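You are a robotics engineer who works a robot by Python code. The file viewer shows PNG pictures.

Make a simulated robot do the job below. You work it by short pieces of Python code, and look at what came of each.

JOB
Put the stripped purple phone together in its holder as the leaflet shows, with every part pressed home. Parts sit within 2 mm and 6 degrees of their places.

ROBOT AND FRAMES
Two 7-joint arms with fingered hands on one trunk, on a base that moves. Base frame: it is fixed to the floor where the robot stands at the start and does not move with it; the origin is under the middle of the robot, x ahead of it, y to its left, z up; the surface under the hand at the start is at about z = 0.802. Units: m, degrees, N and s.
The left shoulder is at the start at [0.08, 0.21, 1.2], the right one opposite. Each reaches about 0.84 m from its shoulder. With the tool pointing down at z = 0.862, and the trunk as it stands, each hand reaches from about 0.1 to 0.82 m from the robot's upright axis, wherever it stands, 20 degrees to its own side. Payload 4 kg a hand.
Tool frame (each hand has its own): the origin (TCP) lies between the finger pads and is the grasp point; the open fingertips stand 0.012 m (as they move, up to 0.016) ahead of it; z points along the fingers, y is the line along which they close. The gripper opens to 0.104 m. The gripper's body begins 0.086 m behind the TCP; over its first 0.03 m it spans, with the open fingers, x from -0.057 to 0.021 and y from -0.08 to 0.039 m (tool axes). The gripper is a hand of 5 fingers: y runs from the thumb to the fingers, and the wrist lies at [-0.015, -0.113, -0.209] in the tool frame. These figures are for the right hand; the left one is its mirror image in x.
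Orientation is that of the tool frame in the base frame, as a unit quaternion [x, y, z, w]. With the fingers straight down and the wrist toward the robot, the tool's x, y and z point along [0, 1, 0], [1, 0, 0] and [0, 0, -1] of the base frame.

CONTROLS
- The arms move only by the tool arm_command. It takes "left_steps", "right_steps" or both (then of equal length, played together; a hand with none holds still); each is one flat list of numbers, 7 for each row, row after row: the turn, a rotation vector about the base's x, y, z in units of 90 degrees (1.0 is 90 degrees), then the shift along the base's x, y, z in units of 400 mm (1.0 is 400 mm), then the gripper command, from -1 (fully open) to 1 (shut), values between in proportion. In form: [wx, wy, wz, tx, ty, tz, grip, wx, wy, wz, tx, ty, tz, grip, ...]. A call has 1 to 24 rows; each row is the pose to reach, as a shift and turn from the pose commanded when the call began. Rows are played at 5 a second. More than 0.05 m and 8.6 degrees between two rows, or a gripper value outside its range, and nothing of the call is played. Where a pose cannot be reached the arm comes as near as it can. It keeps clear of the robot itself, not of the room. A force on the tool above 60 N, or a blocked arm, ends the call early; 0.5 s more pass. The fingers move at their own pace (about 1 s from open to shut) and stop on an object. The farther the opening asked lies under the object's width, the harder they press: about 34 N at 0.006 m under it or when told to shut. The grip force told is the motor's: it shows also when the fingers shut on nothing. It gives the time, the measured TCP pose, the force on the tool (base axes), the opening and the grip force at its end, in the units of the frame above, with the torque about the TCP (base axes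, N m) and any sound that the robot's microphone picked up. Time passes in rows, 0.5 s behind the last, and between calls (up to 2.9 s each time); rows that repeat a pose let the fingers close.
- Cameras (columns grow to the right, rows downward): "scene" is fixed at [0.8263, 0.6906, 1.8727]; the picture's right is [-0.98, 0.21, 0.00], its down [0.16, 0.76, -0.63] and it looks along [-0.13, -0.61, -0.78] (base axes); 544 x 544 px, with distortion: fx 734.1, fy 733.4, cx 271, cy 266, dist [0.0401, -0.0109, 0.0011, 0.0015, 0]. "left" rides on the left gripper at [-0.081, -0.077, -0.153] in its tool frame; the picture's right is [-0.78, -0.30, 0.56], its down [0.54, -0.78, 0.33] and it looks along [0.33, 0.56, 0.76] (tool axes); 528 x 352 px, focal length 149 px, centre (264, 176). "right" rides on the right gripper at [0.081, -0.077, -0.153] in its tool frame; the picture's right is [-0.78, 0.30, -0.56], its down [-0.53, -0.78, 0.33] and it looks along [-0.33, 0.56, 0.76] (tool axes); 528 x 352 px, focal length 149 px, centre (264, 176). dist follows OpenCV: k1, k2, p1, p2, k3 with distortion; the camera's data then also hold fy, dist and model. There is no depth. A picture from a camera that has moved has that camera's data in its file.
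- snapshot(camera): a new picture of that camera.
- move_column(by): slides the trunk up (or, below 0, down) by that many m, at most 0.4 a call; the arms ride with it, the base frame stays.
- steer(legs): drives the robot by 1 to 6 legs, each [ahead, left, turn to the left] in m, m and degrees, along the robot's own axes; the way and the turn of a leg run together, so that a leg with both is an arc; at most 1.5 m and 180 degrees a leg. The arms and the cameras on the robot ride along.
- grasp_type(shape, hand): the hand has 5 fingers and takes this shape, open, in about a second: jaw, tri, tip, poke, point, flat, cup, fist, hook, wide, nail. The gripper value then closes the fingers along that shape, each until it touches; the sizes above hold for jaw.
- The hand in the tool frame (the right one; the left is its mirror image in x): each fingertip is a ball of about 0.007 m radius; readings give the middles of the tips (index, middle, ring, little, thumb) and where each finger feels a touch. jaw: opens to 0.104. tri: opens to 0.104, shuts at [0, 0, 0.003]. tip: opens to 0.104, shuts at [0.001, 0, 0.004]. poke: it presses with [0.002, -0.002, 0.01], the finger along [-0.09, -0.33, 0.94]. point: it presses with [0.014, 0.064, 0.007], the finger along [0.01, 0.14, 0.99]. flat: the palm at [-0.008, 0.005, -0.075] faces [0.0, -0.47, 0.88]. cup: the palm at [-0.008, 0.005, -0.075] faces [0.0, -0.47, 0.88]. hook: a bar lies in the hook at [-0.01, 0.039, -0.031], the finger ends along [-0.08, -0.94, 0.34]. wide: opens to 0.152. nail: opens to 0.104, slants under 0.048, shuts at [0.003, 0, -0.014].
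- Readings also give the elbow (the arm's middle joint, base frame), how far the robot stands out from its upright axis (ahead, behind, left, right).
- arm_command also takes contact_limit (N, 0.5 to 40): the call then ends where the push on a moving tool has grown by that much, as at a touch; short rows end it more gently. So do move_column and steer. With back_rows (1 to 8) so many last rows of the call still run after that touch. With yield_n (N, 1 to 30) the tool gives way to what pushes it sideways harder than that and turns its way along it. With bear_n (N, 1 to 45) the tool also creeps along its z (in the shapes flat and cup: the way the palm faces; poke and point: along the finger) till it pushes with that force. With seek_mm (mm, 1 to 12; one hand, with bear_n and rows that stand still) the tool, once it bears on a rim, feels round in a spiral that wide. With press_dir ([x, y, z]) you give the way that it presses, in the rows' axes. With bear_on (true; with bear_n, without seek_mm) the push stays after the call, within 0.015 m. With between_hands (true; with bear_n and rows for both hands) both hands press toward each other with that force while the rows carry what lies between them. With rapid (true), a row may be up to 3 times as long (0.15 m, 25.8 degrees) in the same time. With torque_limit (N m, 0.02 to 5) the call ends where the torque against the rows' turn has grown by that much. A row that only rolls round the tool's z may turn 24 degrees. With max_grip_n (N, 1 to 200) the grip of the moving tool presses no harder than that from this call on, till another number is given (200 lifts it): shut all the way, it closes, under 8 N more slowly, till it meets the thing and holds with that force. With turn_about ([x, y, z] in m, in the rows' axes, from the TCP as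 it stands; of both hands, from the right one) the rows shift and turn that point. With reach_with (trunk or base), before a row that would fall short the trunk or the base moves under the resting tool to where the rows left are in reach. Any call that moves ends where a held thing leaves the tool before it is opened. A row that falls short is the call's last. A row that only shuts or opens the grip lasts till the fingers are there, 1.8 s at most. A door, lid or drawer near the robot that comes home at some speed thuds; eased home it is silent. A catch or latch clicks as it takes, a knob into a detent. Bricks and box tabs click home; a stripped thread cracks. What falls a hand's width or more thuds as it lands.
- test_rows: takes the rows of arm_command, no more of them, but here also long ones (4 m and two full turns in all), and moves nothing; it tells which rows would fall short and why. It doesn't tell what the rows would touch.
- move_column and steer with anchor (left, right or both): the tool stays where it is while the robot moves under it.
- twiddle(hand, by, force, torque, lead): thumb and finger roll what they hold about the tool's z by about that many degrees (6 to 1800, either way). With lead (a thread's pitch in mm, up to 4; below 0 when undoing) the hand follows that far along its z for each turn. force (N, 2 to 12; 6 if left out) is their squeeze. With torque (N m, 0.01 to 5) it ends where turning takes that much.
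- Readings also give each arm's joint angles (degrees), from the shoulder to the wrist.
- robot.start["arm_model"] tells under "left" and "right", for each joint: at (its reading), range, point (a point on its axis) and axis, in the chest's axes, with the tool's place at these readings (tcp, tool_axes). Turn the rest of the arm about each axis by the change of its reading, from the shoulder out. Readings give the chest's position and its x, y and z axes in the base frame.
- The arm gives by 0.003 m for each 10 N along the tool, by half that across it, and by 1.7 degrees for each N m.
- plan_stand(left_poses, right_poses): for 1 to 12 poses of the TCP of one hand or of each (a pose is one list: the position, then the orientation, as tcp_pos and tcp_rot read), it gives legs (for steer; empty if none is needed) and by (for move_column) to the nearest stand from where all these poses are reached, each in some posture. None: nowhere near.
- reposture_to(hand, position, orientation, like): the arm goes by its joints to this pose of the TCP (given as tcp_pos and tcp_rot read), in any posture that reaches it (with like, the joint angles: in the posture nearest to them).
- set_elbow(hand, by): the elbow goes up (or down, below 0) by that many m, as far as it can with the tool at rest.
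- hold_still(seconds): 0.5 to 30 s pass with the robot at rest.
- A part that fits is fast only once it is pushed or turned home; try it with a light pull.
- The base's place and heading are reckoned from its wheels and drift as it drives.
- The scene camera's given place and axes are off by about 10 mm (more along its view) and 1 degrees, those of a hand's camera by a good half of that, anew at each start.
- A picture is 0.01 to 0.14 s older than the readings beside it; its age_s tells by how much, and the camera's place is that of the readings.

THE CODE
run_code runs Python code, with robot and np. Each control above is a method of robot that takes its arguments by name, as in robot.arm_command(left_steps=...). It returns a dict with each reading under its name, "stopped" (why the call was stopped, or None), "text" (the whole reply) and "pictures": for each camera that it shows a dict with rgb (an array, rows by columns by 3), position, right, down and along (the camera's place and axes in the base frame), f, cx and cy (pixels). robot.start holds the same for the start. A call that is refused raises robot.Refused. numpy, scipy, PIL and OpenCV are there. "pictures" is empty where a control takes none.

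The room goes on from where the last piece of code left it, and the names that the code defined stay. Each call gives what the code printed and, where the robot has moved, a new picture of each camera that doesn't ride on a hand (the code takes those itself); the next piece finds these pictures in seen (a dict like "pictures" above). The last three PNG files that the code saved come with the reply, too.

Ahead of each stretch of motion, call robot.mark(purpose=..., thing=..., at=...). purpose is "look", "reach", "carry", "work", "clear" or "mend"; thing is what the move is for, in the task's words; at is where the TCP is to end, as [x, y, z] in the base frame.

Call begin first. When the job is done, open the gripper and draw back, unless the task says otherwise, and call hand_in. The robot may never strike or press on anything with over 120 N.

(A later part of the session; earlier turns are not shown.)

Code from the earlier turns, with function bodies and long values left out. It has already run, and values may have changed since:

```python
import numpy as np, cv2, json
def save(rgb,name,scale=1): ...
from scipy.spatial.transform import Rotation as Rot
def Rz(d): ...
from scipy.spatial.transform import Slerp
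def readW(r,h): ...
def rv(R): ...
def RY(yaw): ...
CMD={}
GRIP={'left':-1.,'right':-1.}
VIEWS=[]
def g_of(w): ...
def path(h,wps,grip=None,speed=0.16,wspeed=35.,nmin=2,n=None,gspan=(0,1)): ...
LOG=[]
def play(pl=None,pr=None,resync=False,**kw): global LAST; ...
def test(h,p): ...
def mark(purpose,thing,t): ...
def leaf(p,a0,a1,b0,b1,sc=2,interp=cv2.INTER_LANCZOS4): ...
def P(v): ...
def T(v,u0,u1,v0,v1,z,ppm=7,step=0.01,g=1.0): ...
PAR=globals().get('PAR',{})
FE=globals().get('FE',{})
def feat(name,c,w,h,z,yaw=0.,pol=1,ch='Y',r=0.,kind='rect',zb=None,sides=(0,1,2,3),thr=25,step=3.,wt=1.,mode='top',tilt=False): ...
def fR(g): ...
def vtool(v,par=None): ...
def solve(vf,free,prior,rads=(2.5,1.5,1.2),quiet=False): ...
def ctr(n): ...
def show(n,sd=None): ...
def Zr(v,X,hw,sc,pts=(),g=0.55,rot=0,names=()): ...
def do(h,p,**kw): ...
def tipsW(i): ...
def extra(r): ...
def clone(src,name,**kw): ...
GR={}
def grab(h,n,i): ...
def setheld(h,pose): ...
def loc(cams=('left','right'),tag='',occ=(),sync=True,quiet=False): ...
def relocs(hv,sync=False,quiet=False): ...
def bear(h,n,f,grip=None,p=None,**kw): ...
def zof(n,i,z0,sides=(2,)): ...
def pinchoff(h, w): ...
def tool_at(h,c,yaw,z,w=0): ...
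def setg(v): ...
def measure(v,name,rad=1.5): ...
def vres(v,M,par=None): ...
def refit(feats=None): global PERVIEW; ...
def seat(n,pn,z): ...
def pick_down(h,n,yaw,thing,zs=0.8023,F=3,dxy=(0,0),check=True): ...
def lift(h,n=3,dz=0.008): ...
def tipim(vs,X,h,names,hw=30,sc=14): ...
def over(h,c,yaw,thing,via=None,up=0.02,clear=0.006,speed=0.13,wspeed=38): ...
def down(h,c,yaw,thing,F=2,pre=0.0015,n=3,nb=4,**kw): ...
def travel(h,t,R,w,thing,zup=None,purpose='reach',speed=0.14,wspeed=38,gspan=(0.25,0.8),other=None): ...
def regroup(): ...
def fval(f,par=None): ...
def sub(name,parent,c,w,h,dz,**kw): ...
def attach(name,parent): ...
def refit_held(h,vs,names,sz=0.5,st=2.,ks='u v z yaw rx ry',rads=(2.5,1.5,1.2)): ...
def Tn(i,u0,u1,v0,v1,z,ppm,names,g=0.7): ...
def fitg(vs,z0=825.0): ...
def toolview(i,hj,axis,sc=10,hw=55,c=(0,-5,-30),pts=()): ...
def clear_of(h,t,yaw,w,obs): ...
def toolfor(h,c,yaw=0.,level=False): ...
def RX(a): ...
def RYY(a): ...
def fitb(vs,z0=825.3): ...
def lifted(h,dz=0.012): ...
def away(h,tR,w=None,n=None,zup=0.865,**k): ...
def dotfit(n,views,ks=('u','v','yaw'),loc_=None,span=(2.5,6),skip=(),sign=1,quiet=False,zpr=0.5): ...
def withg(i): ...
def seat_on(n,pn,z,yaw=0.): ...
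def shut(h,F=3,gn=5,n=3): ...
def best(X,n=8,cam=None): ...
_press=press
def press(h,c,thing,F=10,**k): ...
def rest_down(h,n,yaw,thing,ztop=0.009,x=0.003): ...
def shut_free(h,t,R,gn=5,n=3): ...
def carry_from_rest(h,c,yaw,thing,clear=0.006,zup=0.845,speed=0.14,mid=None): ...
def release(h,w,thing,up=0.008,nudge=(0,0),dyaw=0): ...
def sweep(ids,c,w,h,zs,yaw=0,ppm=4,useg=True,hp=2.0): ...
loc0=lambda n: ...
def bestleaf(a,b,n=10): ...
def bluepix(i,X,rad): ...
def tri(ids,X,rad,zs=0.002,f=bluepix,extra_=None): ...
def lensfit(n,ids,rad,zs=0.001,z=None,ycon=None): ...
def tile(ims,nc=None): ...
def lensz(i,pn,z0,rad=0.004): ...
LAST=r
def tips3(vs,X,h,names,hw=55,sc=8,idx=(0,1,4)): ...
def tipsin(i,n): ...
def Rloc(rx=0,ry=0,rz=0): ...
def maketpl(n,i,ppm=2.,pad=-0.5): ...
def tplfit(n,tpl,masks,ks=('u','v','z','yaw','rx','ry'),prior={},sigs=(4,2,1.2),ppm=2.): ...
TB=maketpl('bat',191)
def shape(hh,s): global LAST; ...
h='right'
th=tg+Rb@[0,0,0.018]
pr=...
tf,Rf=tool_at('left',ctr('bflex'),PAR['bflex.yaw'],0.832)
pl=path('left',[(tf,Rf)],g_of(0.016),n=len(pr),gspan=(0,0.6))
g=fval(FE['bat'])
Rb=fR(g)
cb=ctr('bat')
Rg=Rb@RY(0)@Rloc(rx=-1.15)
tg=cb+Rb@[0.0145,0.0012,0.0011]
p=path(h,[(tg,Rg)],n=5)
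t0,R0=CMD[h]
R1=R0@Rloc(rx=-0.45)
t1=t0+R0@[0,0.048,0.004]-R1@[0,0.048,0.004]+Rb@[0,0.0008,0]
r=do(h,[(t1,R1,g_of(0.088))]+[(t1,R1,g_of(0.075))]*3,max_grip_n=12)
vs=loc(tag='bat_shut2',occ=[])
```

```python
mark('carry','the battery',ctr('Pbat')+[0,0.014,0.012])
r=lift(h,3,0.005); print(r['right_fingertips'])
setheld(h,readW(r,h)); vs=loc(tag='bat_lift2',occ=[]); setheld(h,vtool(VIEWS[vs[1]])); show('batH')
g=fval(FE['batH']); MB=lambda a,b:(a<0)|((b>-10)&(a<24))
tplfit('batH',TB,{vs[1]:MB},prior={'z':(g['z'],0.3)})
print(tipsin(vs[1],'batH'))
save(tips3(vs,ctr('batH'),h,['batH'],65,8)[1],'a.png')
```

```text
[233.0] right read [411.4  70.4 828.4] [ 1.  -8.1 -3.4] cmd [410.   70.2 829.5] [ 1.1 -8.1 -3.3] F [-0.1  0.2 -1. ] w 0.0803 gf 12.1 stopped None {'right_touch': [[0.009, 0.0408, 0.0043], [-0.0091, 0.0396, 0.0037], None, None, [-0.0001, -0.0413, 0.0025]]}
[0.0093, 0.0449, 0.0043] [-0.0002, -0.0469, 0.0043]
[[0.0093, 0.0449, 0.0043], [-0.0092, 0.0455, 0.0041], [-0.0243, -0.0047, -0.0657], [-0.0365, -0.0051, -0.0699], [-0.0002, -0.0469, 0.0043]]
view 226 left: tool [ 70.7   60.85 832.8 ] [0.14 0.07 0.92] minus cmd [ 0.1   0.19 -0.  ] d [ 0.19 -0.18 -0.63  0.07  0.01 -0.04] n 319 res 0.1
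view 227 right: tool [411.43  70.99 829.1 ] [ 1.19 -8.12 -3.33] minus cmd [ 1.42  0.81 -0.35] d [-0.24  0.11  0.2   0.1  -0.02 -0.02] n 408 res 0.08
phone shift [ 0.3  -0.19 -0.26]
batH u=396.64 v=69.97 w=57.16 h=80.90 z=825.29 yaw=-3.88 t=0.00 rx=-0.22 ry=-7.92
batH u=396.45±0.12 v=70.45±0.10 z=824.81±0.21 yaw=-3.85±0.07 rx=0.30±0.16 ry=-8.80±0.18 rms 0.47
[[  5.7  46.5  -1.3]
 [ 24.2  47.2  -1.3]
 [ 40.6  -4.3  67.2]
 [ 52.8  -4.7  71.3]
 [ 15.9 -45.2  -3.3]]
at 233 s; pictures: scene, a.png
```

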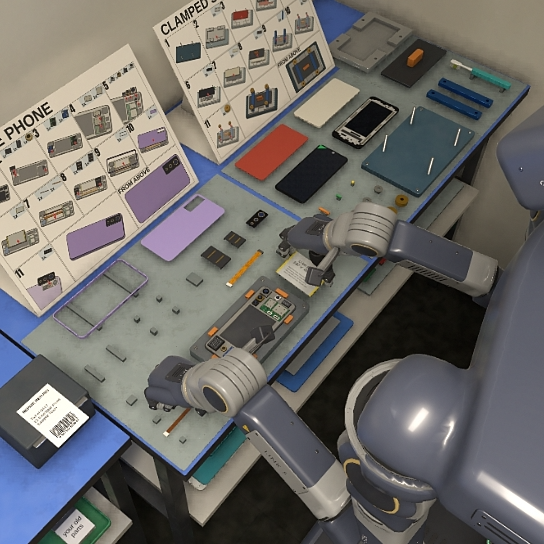

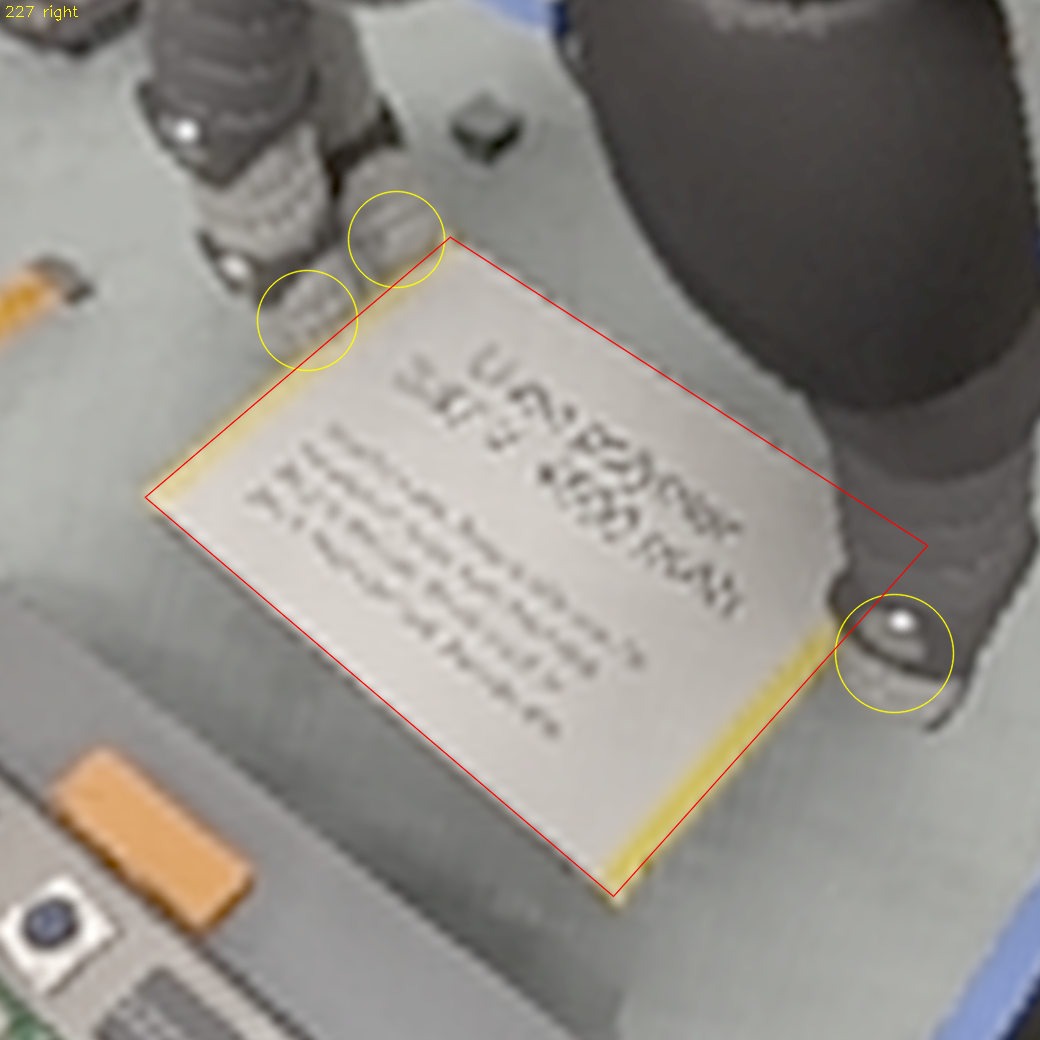

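```python
grab(h,'batH',vs[1])
def batpose(theta,zedge):
    gp=fval(FE['Pbat']); Rn=Rz(gp['yaw']+90)@RYY(-theta)
    edge=ctr('Pbat')+Rz(gp['yaw'])@[0,-0.0290,0]; edge[2]=zedge
    return edge+Rn@[0.029,0,0.0042],Rn
def toolforR(h,c,Rn):
    n,cc,Rr=GR[h]; R=Rn@Rr.T; return np.asarray(c)-R@cc,R
c,Rn=batpose(11,0.8243+0.006); t,R=toolforR(h,c,Rn); print(t,rv(R))
t0,R0=CMD[h]; sl=Slerp([0,1],Rot.from_matrix([R0,R]))
p=path(h,[(t0+[0,0,0.022],sl(.02).as_matrix()),(np.r_[t0[:2]*.75+t[:2]*.25,0.866],sl(.25).as_matrix()),(np.r_[t0[:2]*.08+t[:2]*.92,0.86],sl(.94).as_matrix()),(t,R)],speed=0.10,wspeed=30)
n_,cc,Rr=GR[h]
cor=np.array([[a*.029,b*.041,-.0042] for a in(-1,1) for b in(-1,1)])
print([round(float((tt+RR@cc+cor@(RR@Rr).T)[:,2].min()*1000),1) for tt,RR,_ in p]); print([round(float((tt+RR@cc+cor@(RR@Rr).T)[:,0].min()*1000)) for tt,RR,_ in p])
test(h,p)
```

```text
in hand [15.38 -1.49  2.12] yaw -0.52
[0.24121314 0.08693425 0.84480987] [ 8.97780105 -7.1735497  90.16915577]
[830.4, 839.8, 845.3, 849.7, 852.1, 852.2, 852.0, 851.6, 851.2, 850.6, 849.9, 849.1, 848.1, 847.0, 845.9, 841.4, 830.3]
[366, 367, 360, 342, 323, 307, 293, 279, 267, 256, 246, 237, 229, 221, 214, 208, 202]
every row is in reach
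right fingertips at the last pose, as now bent (base frame): [[0.743, 0.057, 0.84], [0.755, 0.044, 0.843], [0.718, 0.007, 0.912], [0.725, -0.001, 0.92], [0.68, -0.01, 0.839]]
at 233 s; pictures: scene
```

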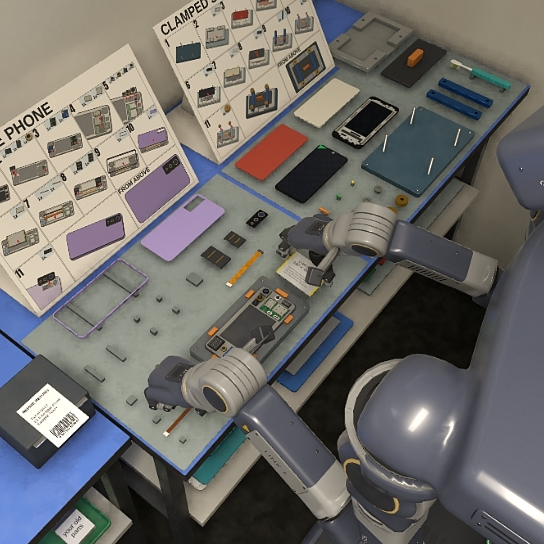

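```python
p=path(h,[(t0+[0,0,0.022],sl(.02).as_matrix()),(np.r_[t0[:2]*.75+t[:2]*.25,0.866],sl(.25).as_matrix()),(np.r_[t0[:2]*.08+t[:2]*.92,0.86],sl(.93).as_matrix()),(t+[0,0,0.005],R)],speed=0.10,wspeed=30)+[(t,R,GRIP[h])]
r=do(h,p); print(r['right_fingertips'])
setheld(h,readW(r,h)); vs=loc(tag='bat_over',occ=['batH']); setheld(h,vtool(VIEWS[vs[1]])); show('batH')
save(tile([Zr(i,ctr('batH'),60,7.5,names=['batH','Pbat']) for i in vs]),'a.png')
```

```text
[237.1] right read [241.5  86.5 845. ] [ 9. -7. 90.] cmd [241.2  86.9 844.8] [ 9.  -7.2 90.2] F [ 0.8  0.1 -1. ] w 0.0803 gf 11.8 stopped None {'right_touch': [[0.0091, 0.0395, 0.0036], [-0.0093, 0.0397, 0.0039], None, None, [0.0001, -0.0424, 0.0016]]}
[[0.0093, 0.0449, 0.0043], [-0.0092, 0.0455, 0.0041], [-0.0243, -0.0047, -0.0657], [-0.0365, -0.0051, -0.0699], [-0.0002, -0.0469, 0.0043]]
view 228 left: tool [ 70.64  60.74 832.99] [0.13 0.04 0.93] minus cmd [-0.05 -0.11  0.19] d [ 0.1  -0.27 -0.5   0.06 -0.01 -0.03] n 166 res 0.08
view 229 right: tool [241.15  86.74 845.03] [ 9.1  -7.16 89.95] minus cmd [-0.07 -0.19  0.22] d [-0.67 -0.63  0.55  0.19  0.01 -0.1 ] n 315 res 0.08
phone shift [ 0.26 -0.2  -0.3 ]
batH u=242.62 v=72.00 w=57.16 h=80.90 z=840.15 yaw=89.67 t=0.00 rx=0.11 ry=-11.07
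at 237 s; pictures: scene, a.png
```

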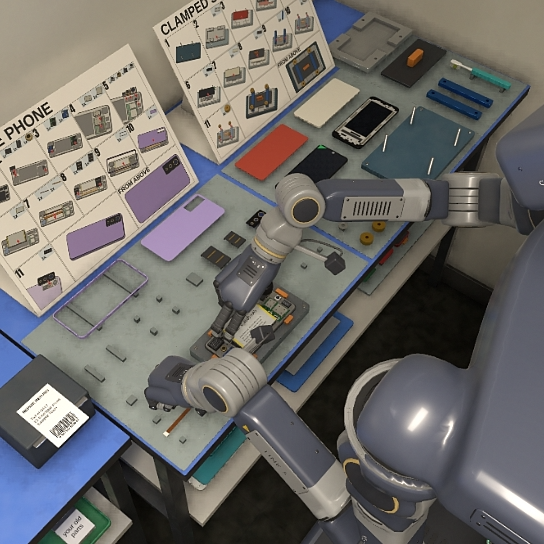

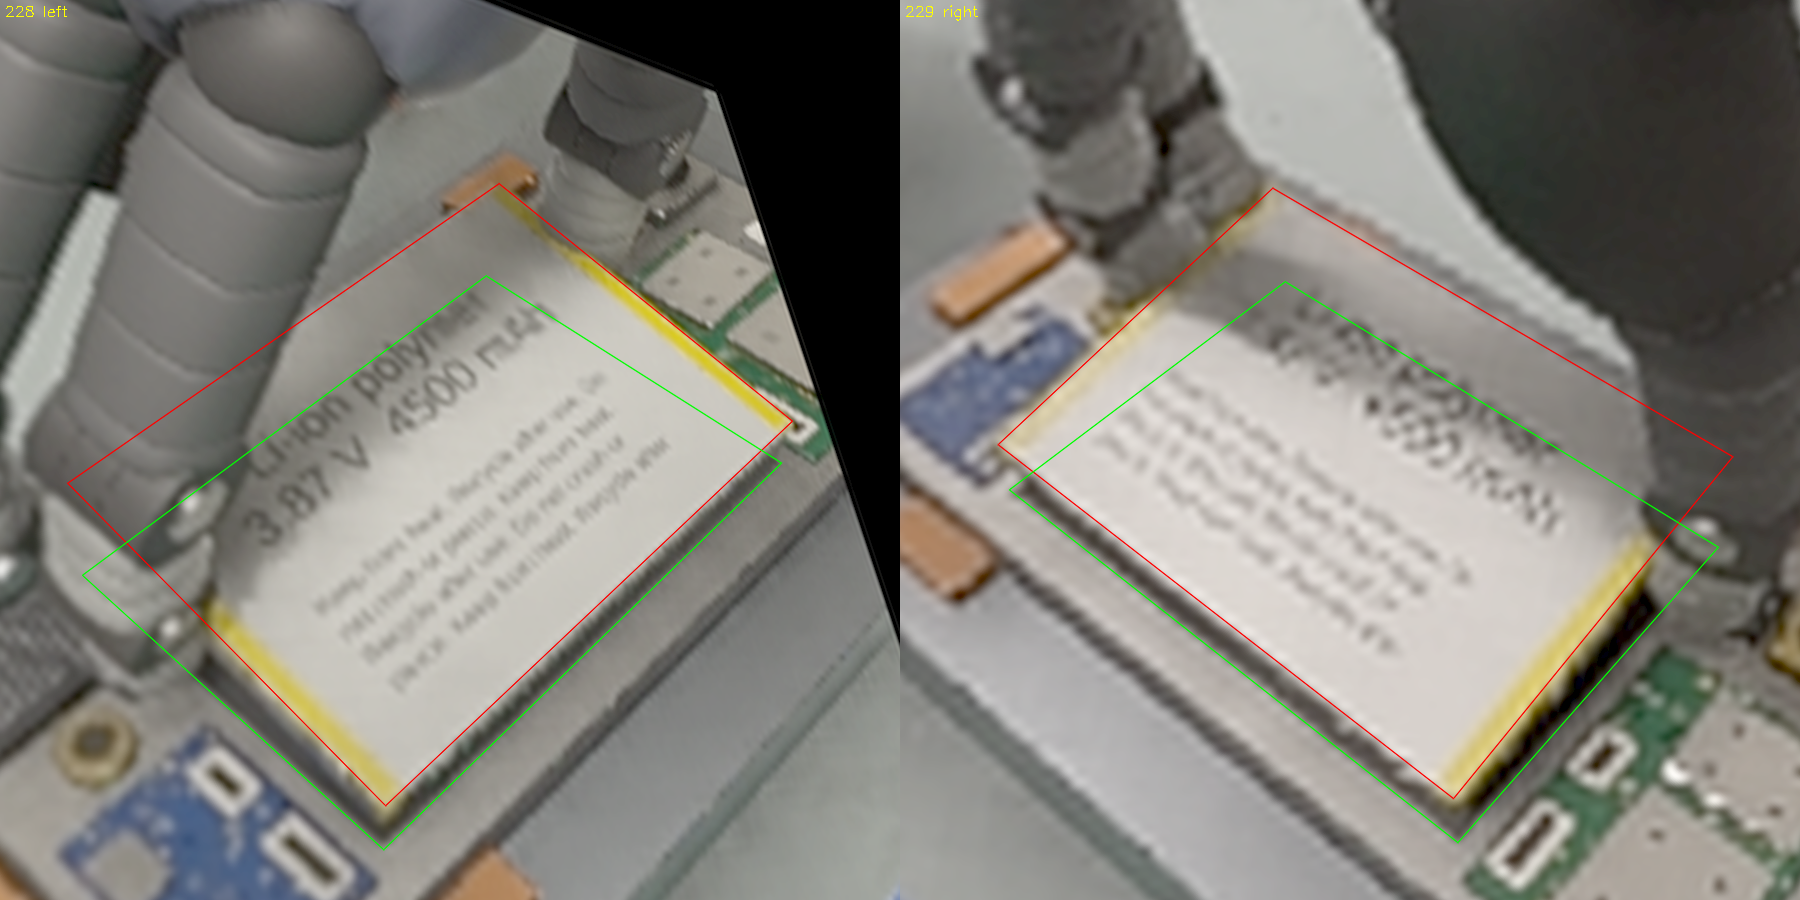

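```python
import inspect
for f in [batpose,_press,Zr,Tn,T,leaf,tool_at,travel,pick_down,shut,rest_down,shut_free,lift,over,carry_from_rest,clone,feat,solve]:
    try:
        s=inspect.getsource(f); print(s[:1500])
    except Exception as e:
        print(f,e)
print(GR['right'], CMD['right'], GRIP)
show('batH'); show('Pbat'); show('bat') if 'bat' in FE else None
```

```text
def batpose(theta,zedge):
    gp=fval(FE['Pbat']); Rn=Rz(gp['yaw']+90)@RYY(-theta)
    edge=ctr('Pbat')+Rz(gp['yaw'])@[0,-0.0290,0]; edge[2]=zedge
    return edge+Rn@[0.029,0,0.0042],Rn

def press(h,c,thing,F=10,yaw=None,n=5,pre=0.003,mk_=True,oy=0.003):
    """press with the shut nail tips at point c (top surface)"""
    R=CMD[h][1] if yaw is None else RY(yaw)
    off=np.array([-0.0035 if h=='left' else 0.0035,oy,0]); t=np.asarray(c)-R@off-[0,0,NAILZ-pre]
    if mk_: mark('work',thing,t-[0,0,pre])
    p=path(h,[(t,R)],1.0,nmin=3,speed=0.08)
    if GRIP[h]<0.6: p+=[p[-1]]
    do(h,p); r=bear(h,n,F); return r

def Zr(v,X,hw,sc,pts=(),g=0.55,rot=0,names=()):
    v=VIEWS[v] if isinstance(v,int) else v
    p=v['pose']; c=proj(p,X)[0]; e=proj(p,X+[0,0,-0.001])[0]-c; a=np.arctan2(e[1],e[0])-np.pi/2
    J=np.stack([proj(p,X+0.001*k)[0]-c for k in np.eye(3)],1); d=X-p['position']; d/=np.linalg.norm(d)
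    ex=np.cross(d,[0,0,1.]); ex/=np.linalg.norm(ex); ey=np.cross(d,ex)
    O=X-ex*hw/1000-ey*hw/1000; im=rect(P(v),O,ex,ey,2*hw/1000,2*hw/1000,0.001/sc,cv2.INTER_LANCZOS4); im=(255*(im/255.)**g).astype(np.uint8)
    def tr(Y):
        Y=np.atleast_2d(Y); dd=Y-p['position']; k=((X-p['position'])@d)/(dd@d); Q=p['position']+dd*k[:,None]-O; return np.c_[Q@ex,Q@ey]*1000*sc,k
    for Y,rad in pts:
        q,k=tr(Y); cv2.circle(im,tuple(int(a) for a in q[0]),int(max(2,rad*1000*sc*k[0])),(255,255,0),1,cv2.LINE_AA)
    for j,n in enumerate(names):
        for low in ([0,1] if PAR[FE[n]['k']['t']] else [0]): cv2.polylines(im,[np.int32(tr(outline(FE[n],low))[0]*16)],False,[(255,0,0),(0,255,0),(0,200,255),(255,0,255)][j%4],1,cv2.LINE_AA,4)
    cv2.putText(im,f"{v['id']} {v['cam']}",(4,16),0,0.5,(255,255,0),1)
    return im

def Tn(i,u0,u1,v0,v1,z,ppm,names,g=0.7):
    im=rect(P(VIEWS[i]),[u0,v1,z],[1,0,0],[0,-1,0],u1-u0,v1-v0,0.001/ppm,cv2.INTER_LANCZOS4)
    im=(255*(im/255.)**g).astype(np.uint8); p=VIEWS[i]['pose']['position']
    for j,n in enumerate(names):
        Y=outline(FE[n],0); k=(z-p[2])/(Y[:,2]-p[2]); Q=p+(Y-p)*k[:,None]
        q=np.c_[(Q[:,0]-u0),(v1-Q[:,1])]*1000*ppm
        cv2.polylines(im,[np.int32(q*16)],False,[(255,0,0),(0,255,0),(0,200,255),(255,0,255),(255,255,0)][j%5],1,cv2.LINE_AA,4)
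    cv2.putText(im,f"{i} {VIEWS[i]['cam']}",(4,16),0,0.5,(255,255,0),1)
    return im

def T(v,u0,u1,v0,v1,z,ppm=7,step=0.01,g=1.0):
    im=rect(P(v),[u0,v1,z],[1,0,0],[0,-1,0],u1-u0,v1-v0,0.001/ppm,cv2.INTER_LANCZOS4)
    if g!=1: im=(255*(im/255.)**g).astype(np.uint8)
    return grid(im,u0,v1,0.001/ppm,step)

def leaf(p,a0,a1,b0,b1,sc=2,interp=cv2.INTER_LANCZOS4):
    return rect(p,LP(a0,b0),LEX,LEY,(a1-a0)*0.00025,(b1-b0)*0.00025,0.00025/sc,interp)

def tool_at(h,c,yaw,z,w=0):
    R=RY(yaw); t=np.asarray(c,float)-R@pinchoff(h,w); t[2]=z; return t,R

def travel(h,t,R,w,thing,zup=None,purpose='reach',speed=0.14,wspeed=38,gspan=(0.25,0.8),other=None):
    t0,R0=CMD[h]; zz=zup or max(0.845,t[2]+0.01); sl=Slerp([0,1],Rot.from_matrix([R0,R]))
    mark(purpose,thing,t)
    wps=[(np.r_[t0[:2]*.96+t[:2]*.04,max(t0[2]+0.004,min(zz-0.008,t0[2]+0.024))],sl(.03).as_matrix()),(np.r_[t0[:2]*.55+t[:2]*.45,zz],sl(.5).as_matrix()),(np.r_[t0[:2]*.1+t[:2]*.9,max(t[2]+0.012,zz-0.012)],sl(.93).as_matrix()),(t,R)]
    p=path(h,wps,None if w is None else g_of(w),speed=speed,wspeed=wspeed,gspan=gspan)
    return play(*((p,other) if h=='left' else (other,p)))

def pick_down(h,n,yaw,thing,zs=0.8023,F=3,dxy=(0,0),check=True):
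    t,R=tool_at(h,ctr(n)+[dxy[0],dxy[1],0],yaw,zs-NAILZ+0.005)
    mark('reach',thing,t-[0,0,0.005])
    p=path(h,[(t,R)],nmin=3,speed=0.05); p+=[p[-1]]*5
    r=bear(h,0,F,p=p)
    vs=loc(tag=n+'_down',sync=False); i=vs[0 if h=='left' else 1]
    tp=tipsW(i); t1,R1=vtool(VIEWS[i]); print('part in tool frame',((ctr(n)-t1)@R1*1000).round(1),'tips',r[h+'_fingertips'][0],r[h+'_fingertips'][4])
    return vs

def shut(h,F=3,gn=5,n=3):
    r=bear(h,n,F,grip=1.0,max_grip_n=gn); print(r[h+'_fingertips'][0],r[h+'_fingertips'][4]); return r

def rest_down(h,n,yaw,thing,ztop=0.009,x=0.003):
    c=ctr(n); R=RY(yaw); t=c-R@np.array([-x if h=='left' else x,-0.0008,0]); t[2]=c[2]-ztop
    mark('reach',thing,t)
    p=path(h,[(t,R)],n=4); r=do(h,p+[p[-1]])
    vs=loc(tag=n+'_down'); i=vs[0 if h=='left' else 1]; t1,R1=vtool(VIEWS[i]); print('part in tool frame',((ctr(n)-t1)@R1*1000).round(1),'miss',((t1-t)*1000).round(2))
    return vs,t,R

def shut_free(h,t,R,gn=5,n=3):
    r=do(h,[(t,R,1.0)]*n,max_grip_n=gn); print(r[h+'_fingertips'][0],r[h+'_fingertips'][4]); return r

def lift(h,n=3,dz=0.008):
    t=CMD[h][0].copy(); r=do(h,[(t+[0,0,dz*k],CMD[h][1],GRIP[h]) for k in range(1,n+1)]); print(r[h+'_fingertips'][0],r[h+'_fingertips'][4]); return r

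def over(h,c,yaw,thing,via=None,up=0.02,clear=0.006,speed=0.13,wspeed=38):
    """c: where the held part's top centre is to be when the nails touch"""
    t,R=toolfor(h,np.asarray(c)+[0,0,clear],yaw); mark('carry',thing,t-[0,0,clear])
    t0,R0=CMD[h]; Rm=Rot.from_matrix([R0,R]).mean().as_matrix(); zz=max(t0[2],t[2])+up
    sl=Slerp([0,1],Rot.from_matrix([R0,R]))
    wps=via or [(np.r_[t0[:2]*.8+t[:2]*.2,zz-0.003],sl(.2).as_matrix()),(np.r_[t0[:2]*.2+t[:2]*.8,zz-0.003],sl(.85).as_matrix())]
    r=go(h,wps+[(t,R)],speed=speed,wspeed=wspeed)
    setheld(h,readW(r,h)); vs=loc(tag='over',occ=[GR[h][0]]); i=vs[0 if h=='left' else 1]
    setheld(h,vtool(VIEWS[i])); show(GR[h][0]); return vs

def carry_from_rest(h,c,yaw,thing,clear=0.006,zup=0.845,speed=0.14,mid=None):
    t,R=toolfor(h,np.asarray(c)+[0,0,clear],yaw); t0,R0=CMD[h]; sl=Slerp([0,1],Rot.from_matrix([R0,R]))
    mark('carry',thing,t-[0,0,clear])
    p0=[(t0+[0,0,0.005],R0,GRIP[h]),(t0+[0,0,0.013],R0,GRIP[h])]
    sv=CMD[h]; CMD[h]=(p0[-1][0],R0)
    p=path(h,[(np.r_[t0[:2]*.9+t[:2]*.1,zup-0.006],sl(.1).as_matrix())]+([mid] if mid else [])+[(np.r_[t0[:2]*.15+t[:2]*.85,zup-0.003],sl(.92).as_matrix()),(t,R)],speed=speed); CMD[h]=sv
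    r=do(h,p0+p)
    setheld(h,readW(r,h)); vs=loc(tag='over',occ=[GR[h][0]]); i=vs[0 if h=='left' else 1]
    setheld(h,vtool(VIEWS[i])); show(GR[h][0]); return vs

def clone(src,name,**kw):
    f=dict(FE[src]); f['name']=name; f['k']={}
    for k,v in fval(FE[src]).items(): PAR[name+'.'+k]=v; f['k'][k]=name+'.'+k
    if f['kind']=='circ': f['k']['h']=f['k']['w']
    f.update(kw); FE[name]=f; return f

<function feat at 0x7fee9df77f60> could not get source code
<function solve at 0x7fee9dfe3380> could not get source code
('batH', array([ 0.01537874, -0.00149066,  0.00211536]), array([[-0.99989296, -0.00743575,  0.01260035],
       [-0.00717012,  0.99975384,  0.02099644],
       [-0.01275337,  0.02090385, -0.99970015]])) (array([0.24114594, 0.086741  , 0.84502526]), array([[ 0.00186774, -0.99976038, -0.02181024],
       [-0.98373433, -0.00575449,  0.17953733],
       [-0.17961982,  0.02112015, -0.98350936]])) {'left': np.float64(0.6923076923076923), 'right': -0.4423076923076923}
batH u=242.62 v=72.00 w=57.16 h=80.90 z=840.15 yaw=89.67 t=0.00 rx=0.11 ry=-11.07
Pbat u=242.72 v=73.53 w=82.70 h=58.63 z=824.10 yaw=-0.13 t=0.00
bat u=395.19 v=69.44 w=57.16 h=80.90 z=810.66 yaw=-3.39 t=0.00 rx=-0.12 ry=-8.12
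at 237 s; pictures: none, as the robot has not moved
```

```python
save(Zr(228,ctr('batH'),90,5,names=['batH','Pbat']),'a.png')
save(Zr(229,ctr('batH'),90,5,names=['batH','Pbat']),'b.png')
save(leaf(P(VIEWS[6]),20,1620,450,1150,0.9),'c.png')
```

```text
at 237 s; pictures: a.png, b.png, c.png
```

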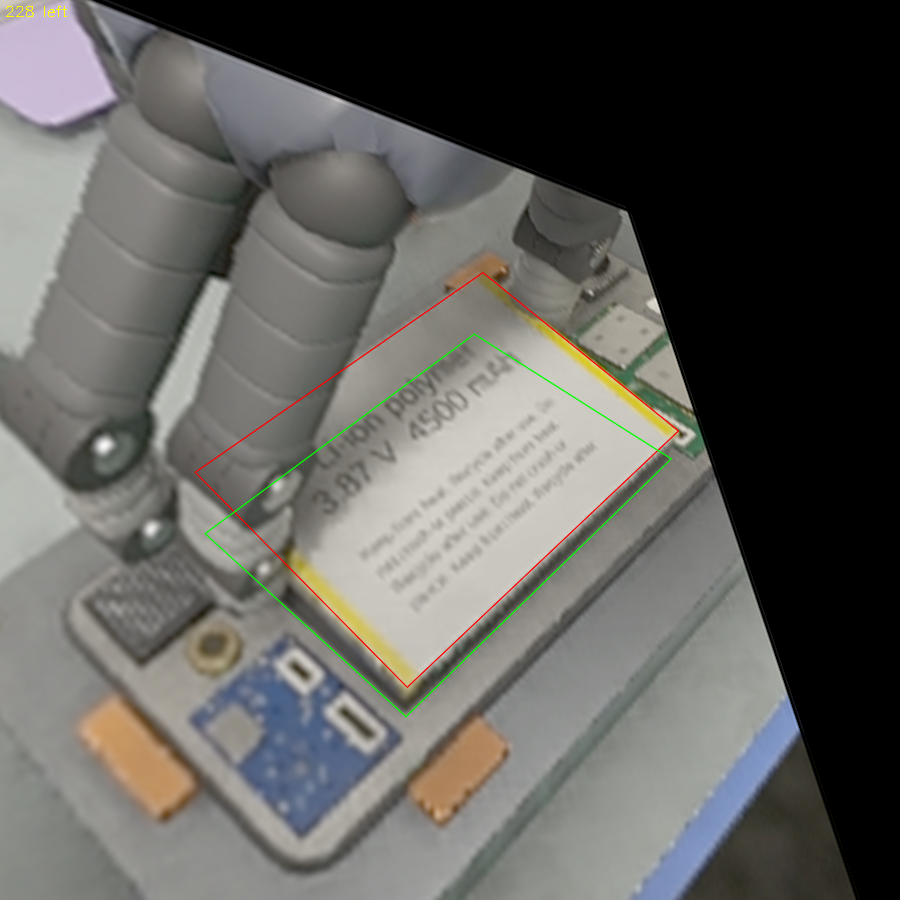

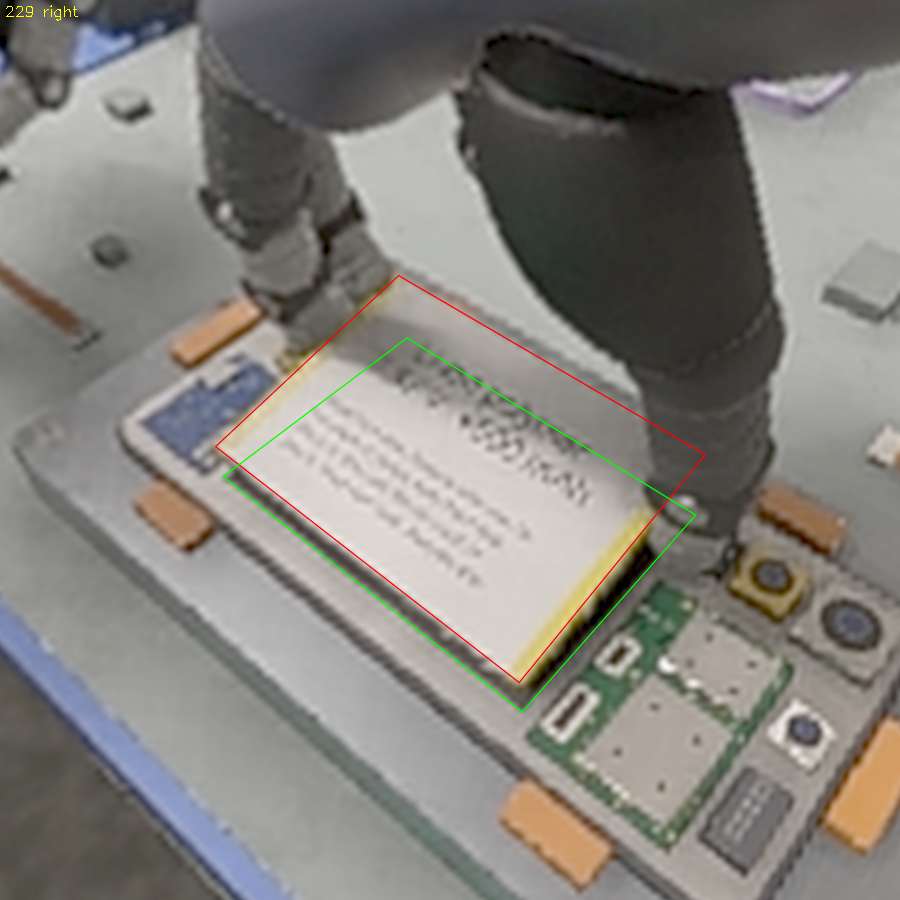

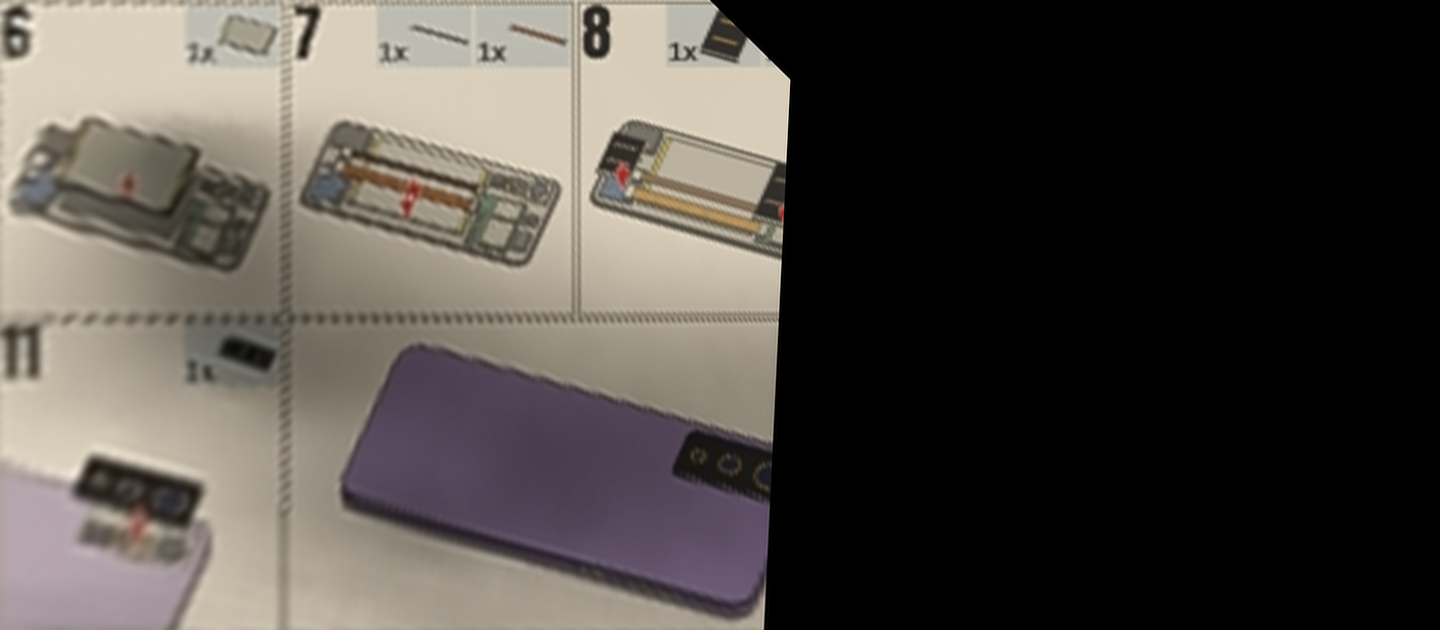

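```python
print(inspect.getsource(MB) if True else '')
ML=lambda a,b:(a<3)|((b<-2))
g=fval(FE['batH'])
tplfit('batH',TB,{228:ML,229:MB},prior={'z':(g['z'],1.0),'rx':(0,2),'ry':(-11,2)})
save(Zr(228,ctr('batH'),60,7,names=['batH','Pbat']),'a.png')
save(Zr(229,ctr('batH'),60,7,names=['batH','Pbat']),'b.png')
print(vtool(VIEWS[229])[0]*1000, rv(vtool(VIEWS[229])[1]))
print(tipsW(229)*1000)
```

```text
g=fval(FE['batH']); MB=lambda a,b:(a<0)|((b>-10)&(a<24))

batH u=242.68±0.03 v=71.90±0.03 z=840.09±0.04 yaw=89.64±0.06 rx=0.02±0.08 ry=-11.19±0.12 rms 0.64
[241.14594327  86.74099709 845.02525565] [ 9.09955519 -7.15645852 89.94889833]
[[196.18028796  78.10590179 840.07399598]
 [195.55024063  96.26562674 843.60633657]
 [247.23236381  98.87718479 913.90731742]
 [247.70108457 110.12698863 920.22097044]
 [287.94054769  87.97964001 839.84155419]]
at 237 s; pictures: a.png, b.png
```

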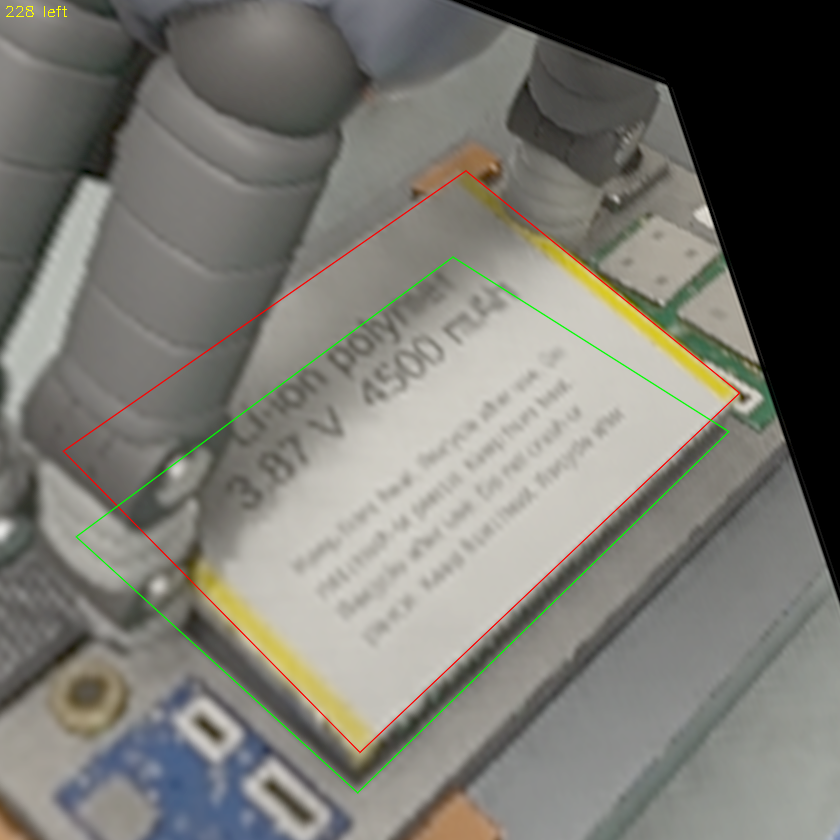

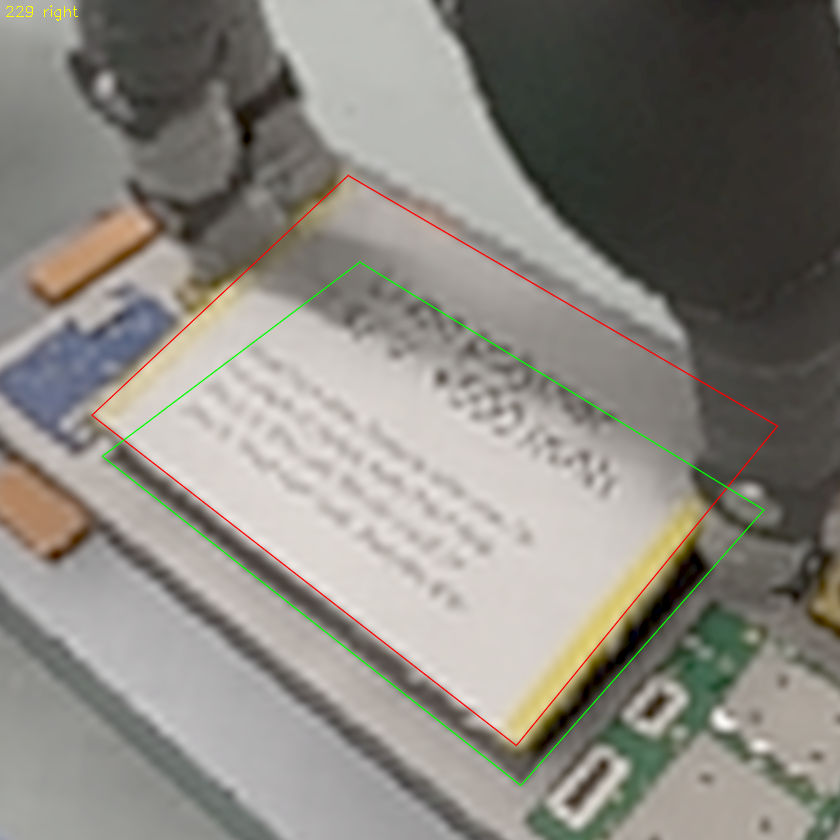

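```python
grab('right','batH',229)
c,Rn=batpose(11,0.8243); t,R=toolforR('right',c,Rn)
print(c*1000,t*1000,rv(R),CMD['right'][0]*1000)
mark('carry','battery',t)
p=path('right',[(t+[0,0,0.0008],R)],n=4); p+=[p[-1]]*4
r=bear('right',0,1,p=p)
print(r['right_fingertips'],r.get('right_touch'))
setheld('right',readW(r,'right')); vs=loc(tag='touch',occ=['batH'],sync=False); setheld('right',vtool(VIEWS[vs[1]])); show('batH'); print(vs)
g=fval(FE['batH'])
tplfit('batH',TB,{vs[0]:ML,vs[1]:MB},prior={'z':(g['z'],1.0),'rx':(0,2),'ry':(-11,2)})
save(Zr(vs[0],ctr('batH'),60,7,names=['batH','Pbat']),'a.png')
save(Zr(vs[1],ctr('batH'),60,7,names=['batH','Pbat']),'b.png')
print(tipsW(vs[1])*1000)
```

```text
in hand [15.49 -1.55  2.16] yaw -0.31
[242.71317289  72.19175494 833.95629504] [241.1237363   87.03929298 838.84552434] [ 8.95612572 -7.01101585 90.18270016] [241.14594327  86.74099709 845.02525565]
[238.8] right read [242.5  87.8 837.9] [ 9.  -7.  90.4] cmd [241.1  87.  839.6] [ 9.  -7.  90.2] F [ 0.5 -0.7 -0.7] w 0.0814 gf 11.5 stopped None {'left_mean force': [0.28, -0.06, 0.27], 'right_mean force': [-0.23, 0.21, 1.4], 'right_touch': [[0.0077, 0.0387, 0.0049], [-0.0093, 0.0402, 0.004], None, None, [-0.0015, -0.0433, 0.0017]]}
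[[0.0077, 0.0443, 0.0051], [-0.0091, 0.0443, 0.0042], [-0.0249, -0.0045, -0.0657], [-0.0365, -0.0051, -0.0699], [-0.0007, -0.0474, 0.0033]] [[0.0077, 0.0387, 0.0049], [-0.0093, 0.0402, 0.004], None, None, [-0.0015, -0.0433, 0.0017]]
view 230 left: tool [ 70.6   60.95 832.91] [0.12 0.05 0.93] minus cmd [-0.05  0.21 -0.08] d [ 0.06 -0.26 -0.41  0.05 -0.   -0.03] n 158 res 0.12
view 231 right: tool [241.5   86.85 839.16] [ 9.05 -7.19 90.4 ] minus cmd [ 0.37 -0.18  0.76] d [-1.   -0.19  0.42  0.17  0.03 -0.04] n 304 res 0.08
phone shift [ 0.33  0.01 -0.05]
batH u=243.15 v=72.03 w=57.16 h=80.90 z=834.23 yaw=90.10 t=0.00 rx=-0.07 ry=-11.17
[230, 231]
batH u=243.66±0.03 v=72.53±0.03 z=833.99±0.05 yaw=90.40±0.06 rx=-0.42±0.08 ry=-11.33±0.13 rms 0.65
[[197.17515874  79.59427918 833.62755706]
 [197.0299089   95.96029083 837.52403818]
 [247.17030544  99.65098919 908.15978961]
 [247.74709889 110.31887825 914.35845499]
 [288.80590056  88.77460341 835.11712091]]
at 239 s; pictures: scene, a.png, b.png
```

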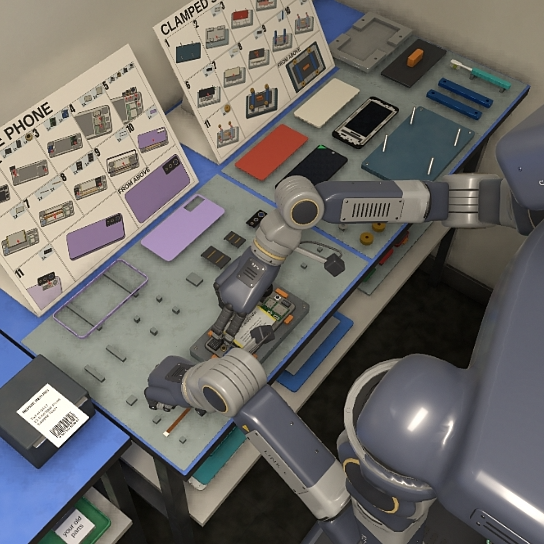

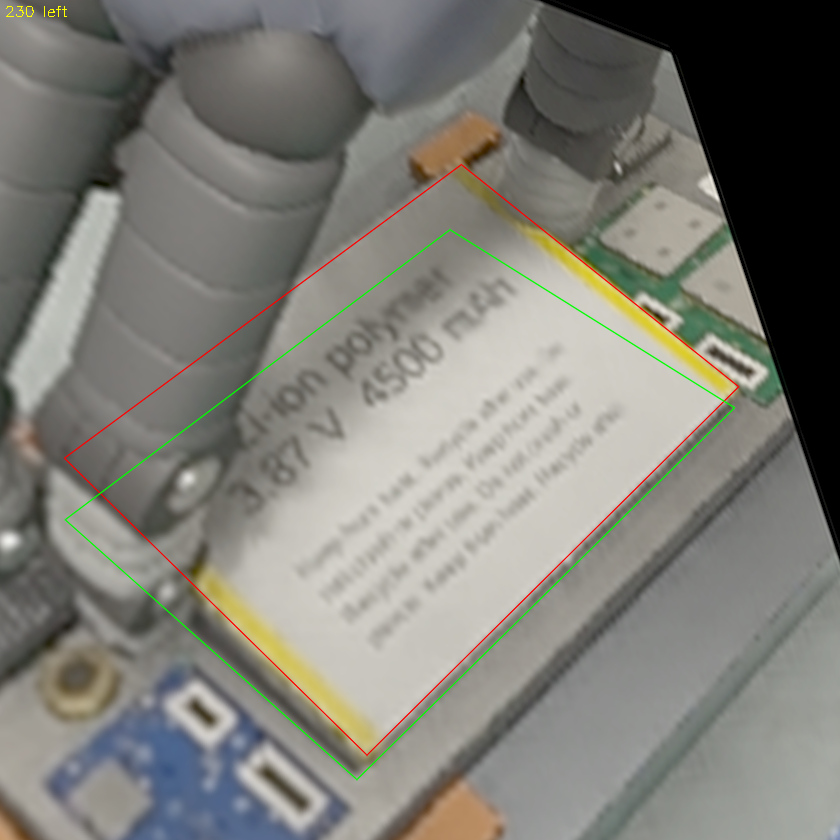

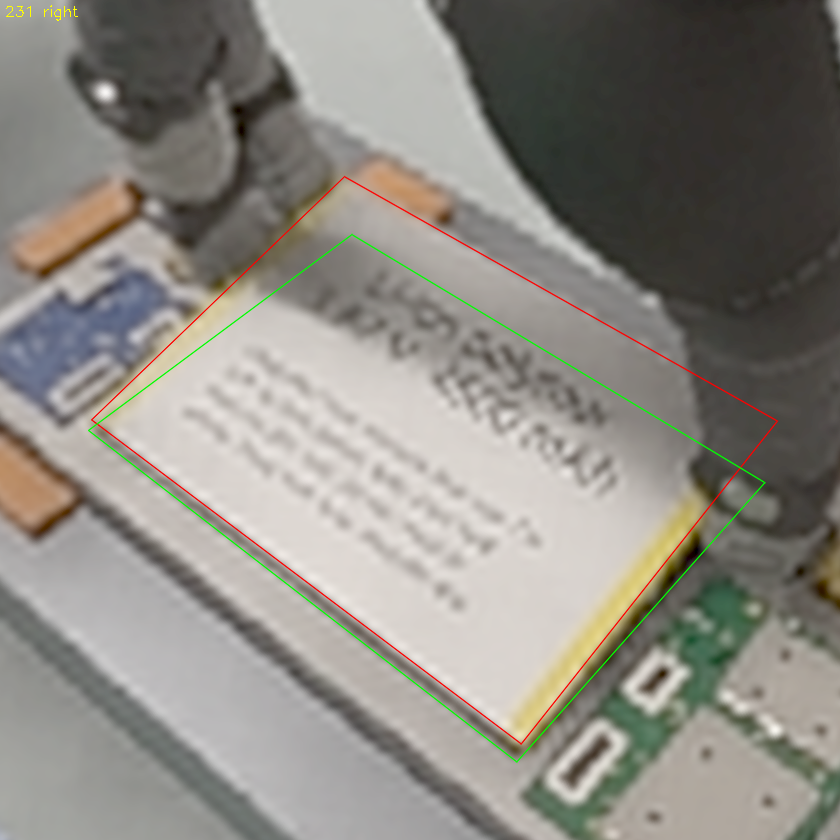

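```python
show('Pbat')
gp=fval(FE['Pbat']); gb=fval(FE['batH']); c,Rn=batpose(11.3,0.8243)
d=(c-ctr('batH'))*1000; dy=gp['yaw']+90-gb['yaw']; print(d,dy)
vs=release('right',0.090,'battery',up=0.012,nudge=(d[0]+0.1,d[1]),dyaw=dy)
print(vs,LAST.get('heard'))
clone('batH','batP'); 
for k,val in dict(u=gp['u'],v=gp['v'],z=828.3,yaw=gp['yaw']+90,rx=0,ry=0).items(): PAR['batP.'+k]=val
tplfit('batP',TB,{vs[0]:ML,vs[1]:MB},prior={'z':(828.3,1.5),'rx':(0,2),'ry':(0,2)})
save(Zr(vs[0],ctr('batP'),60,7,names=['batP','Pbat']),'a.png')
save(Zr(vs[1],ctr('batP'),60,7,names=['batP','Pbat']),'b.png'); show('Pbat')
```

```text
Pbat u=242.78 v=73.70 w=82.70 h=58.63 z=824.10 yaw=0.11 t=0.00
[-0.87026754 -0.21729287  0.10622533] -0.2930182815964173
[240.7] right read [241.8  87.1 851. ] [ 8.9 -7.  89.9] cmd [240.4  86.8 850.4] [ 8.9 -7.  89.9] F [ 0.9  0.1 -0.3] w 0.0913 gf 0.0 stopped None {}
view 232 left: tool [ 70.68  60.87 833.  ] [0.11 0.08 0.93] minus cmd [0.04 0.13 0.01] d [ 0.24 -0.24 -0.43  0.03  0.03 -0.03] n 163 res 0.11
view 233 right: tool [240.59  87.18 851.87] [ 9.02 -7.2  89.89] minus cmd [0.24 0.36 1.47] d [-0.97 -0.79  0.49  0.14  0.   -0.11] n 331 res 0.08
phone shift [ 0.33  0.08 -0.15]
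[232, 233] None
batP u=242.65±0.02 v=73.86±0.02 z=827.33±0.03 yaw=89.71±0.04 rx=-0.44±0.06 ry=0.26±0.08 rms 0.48
Pbat u=242.78 v=73.78 w=82.70 h=58.63 z=824.10 yaw=0.01 t=0.00
at 241 s; pictures: scene, a.png, b.png
```

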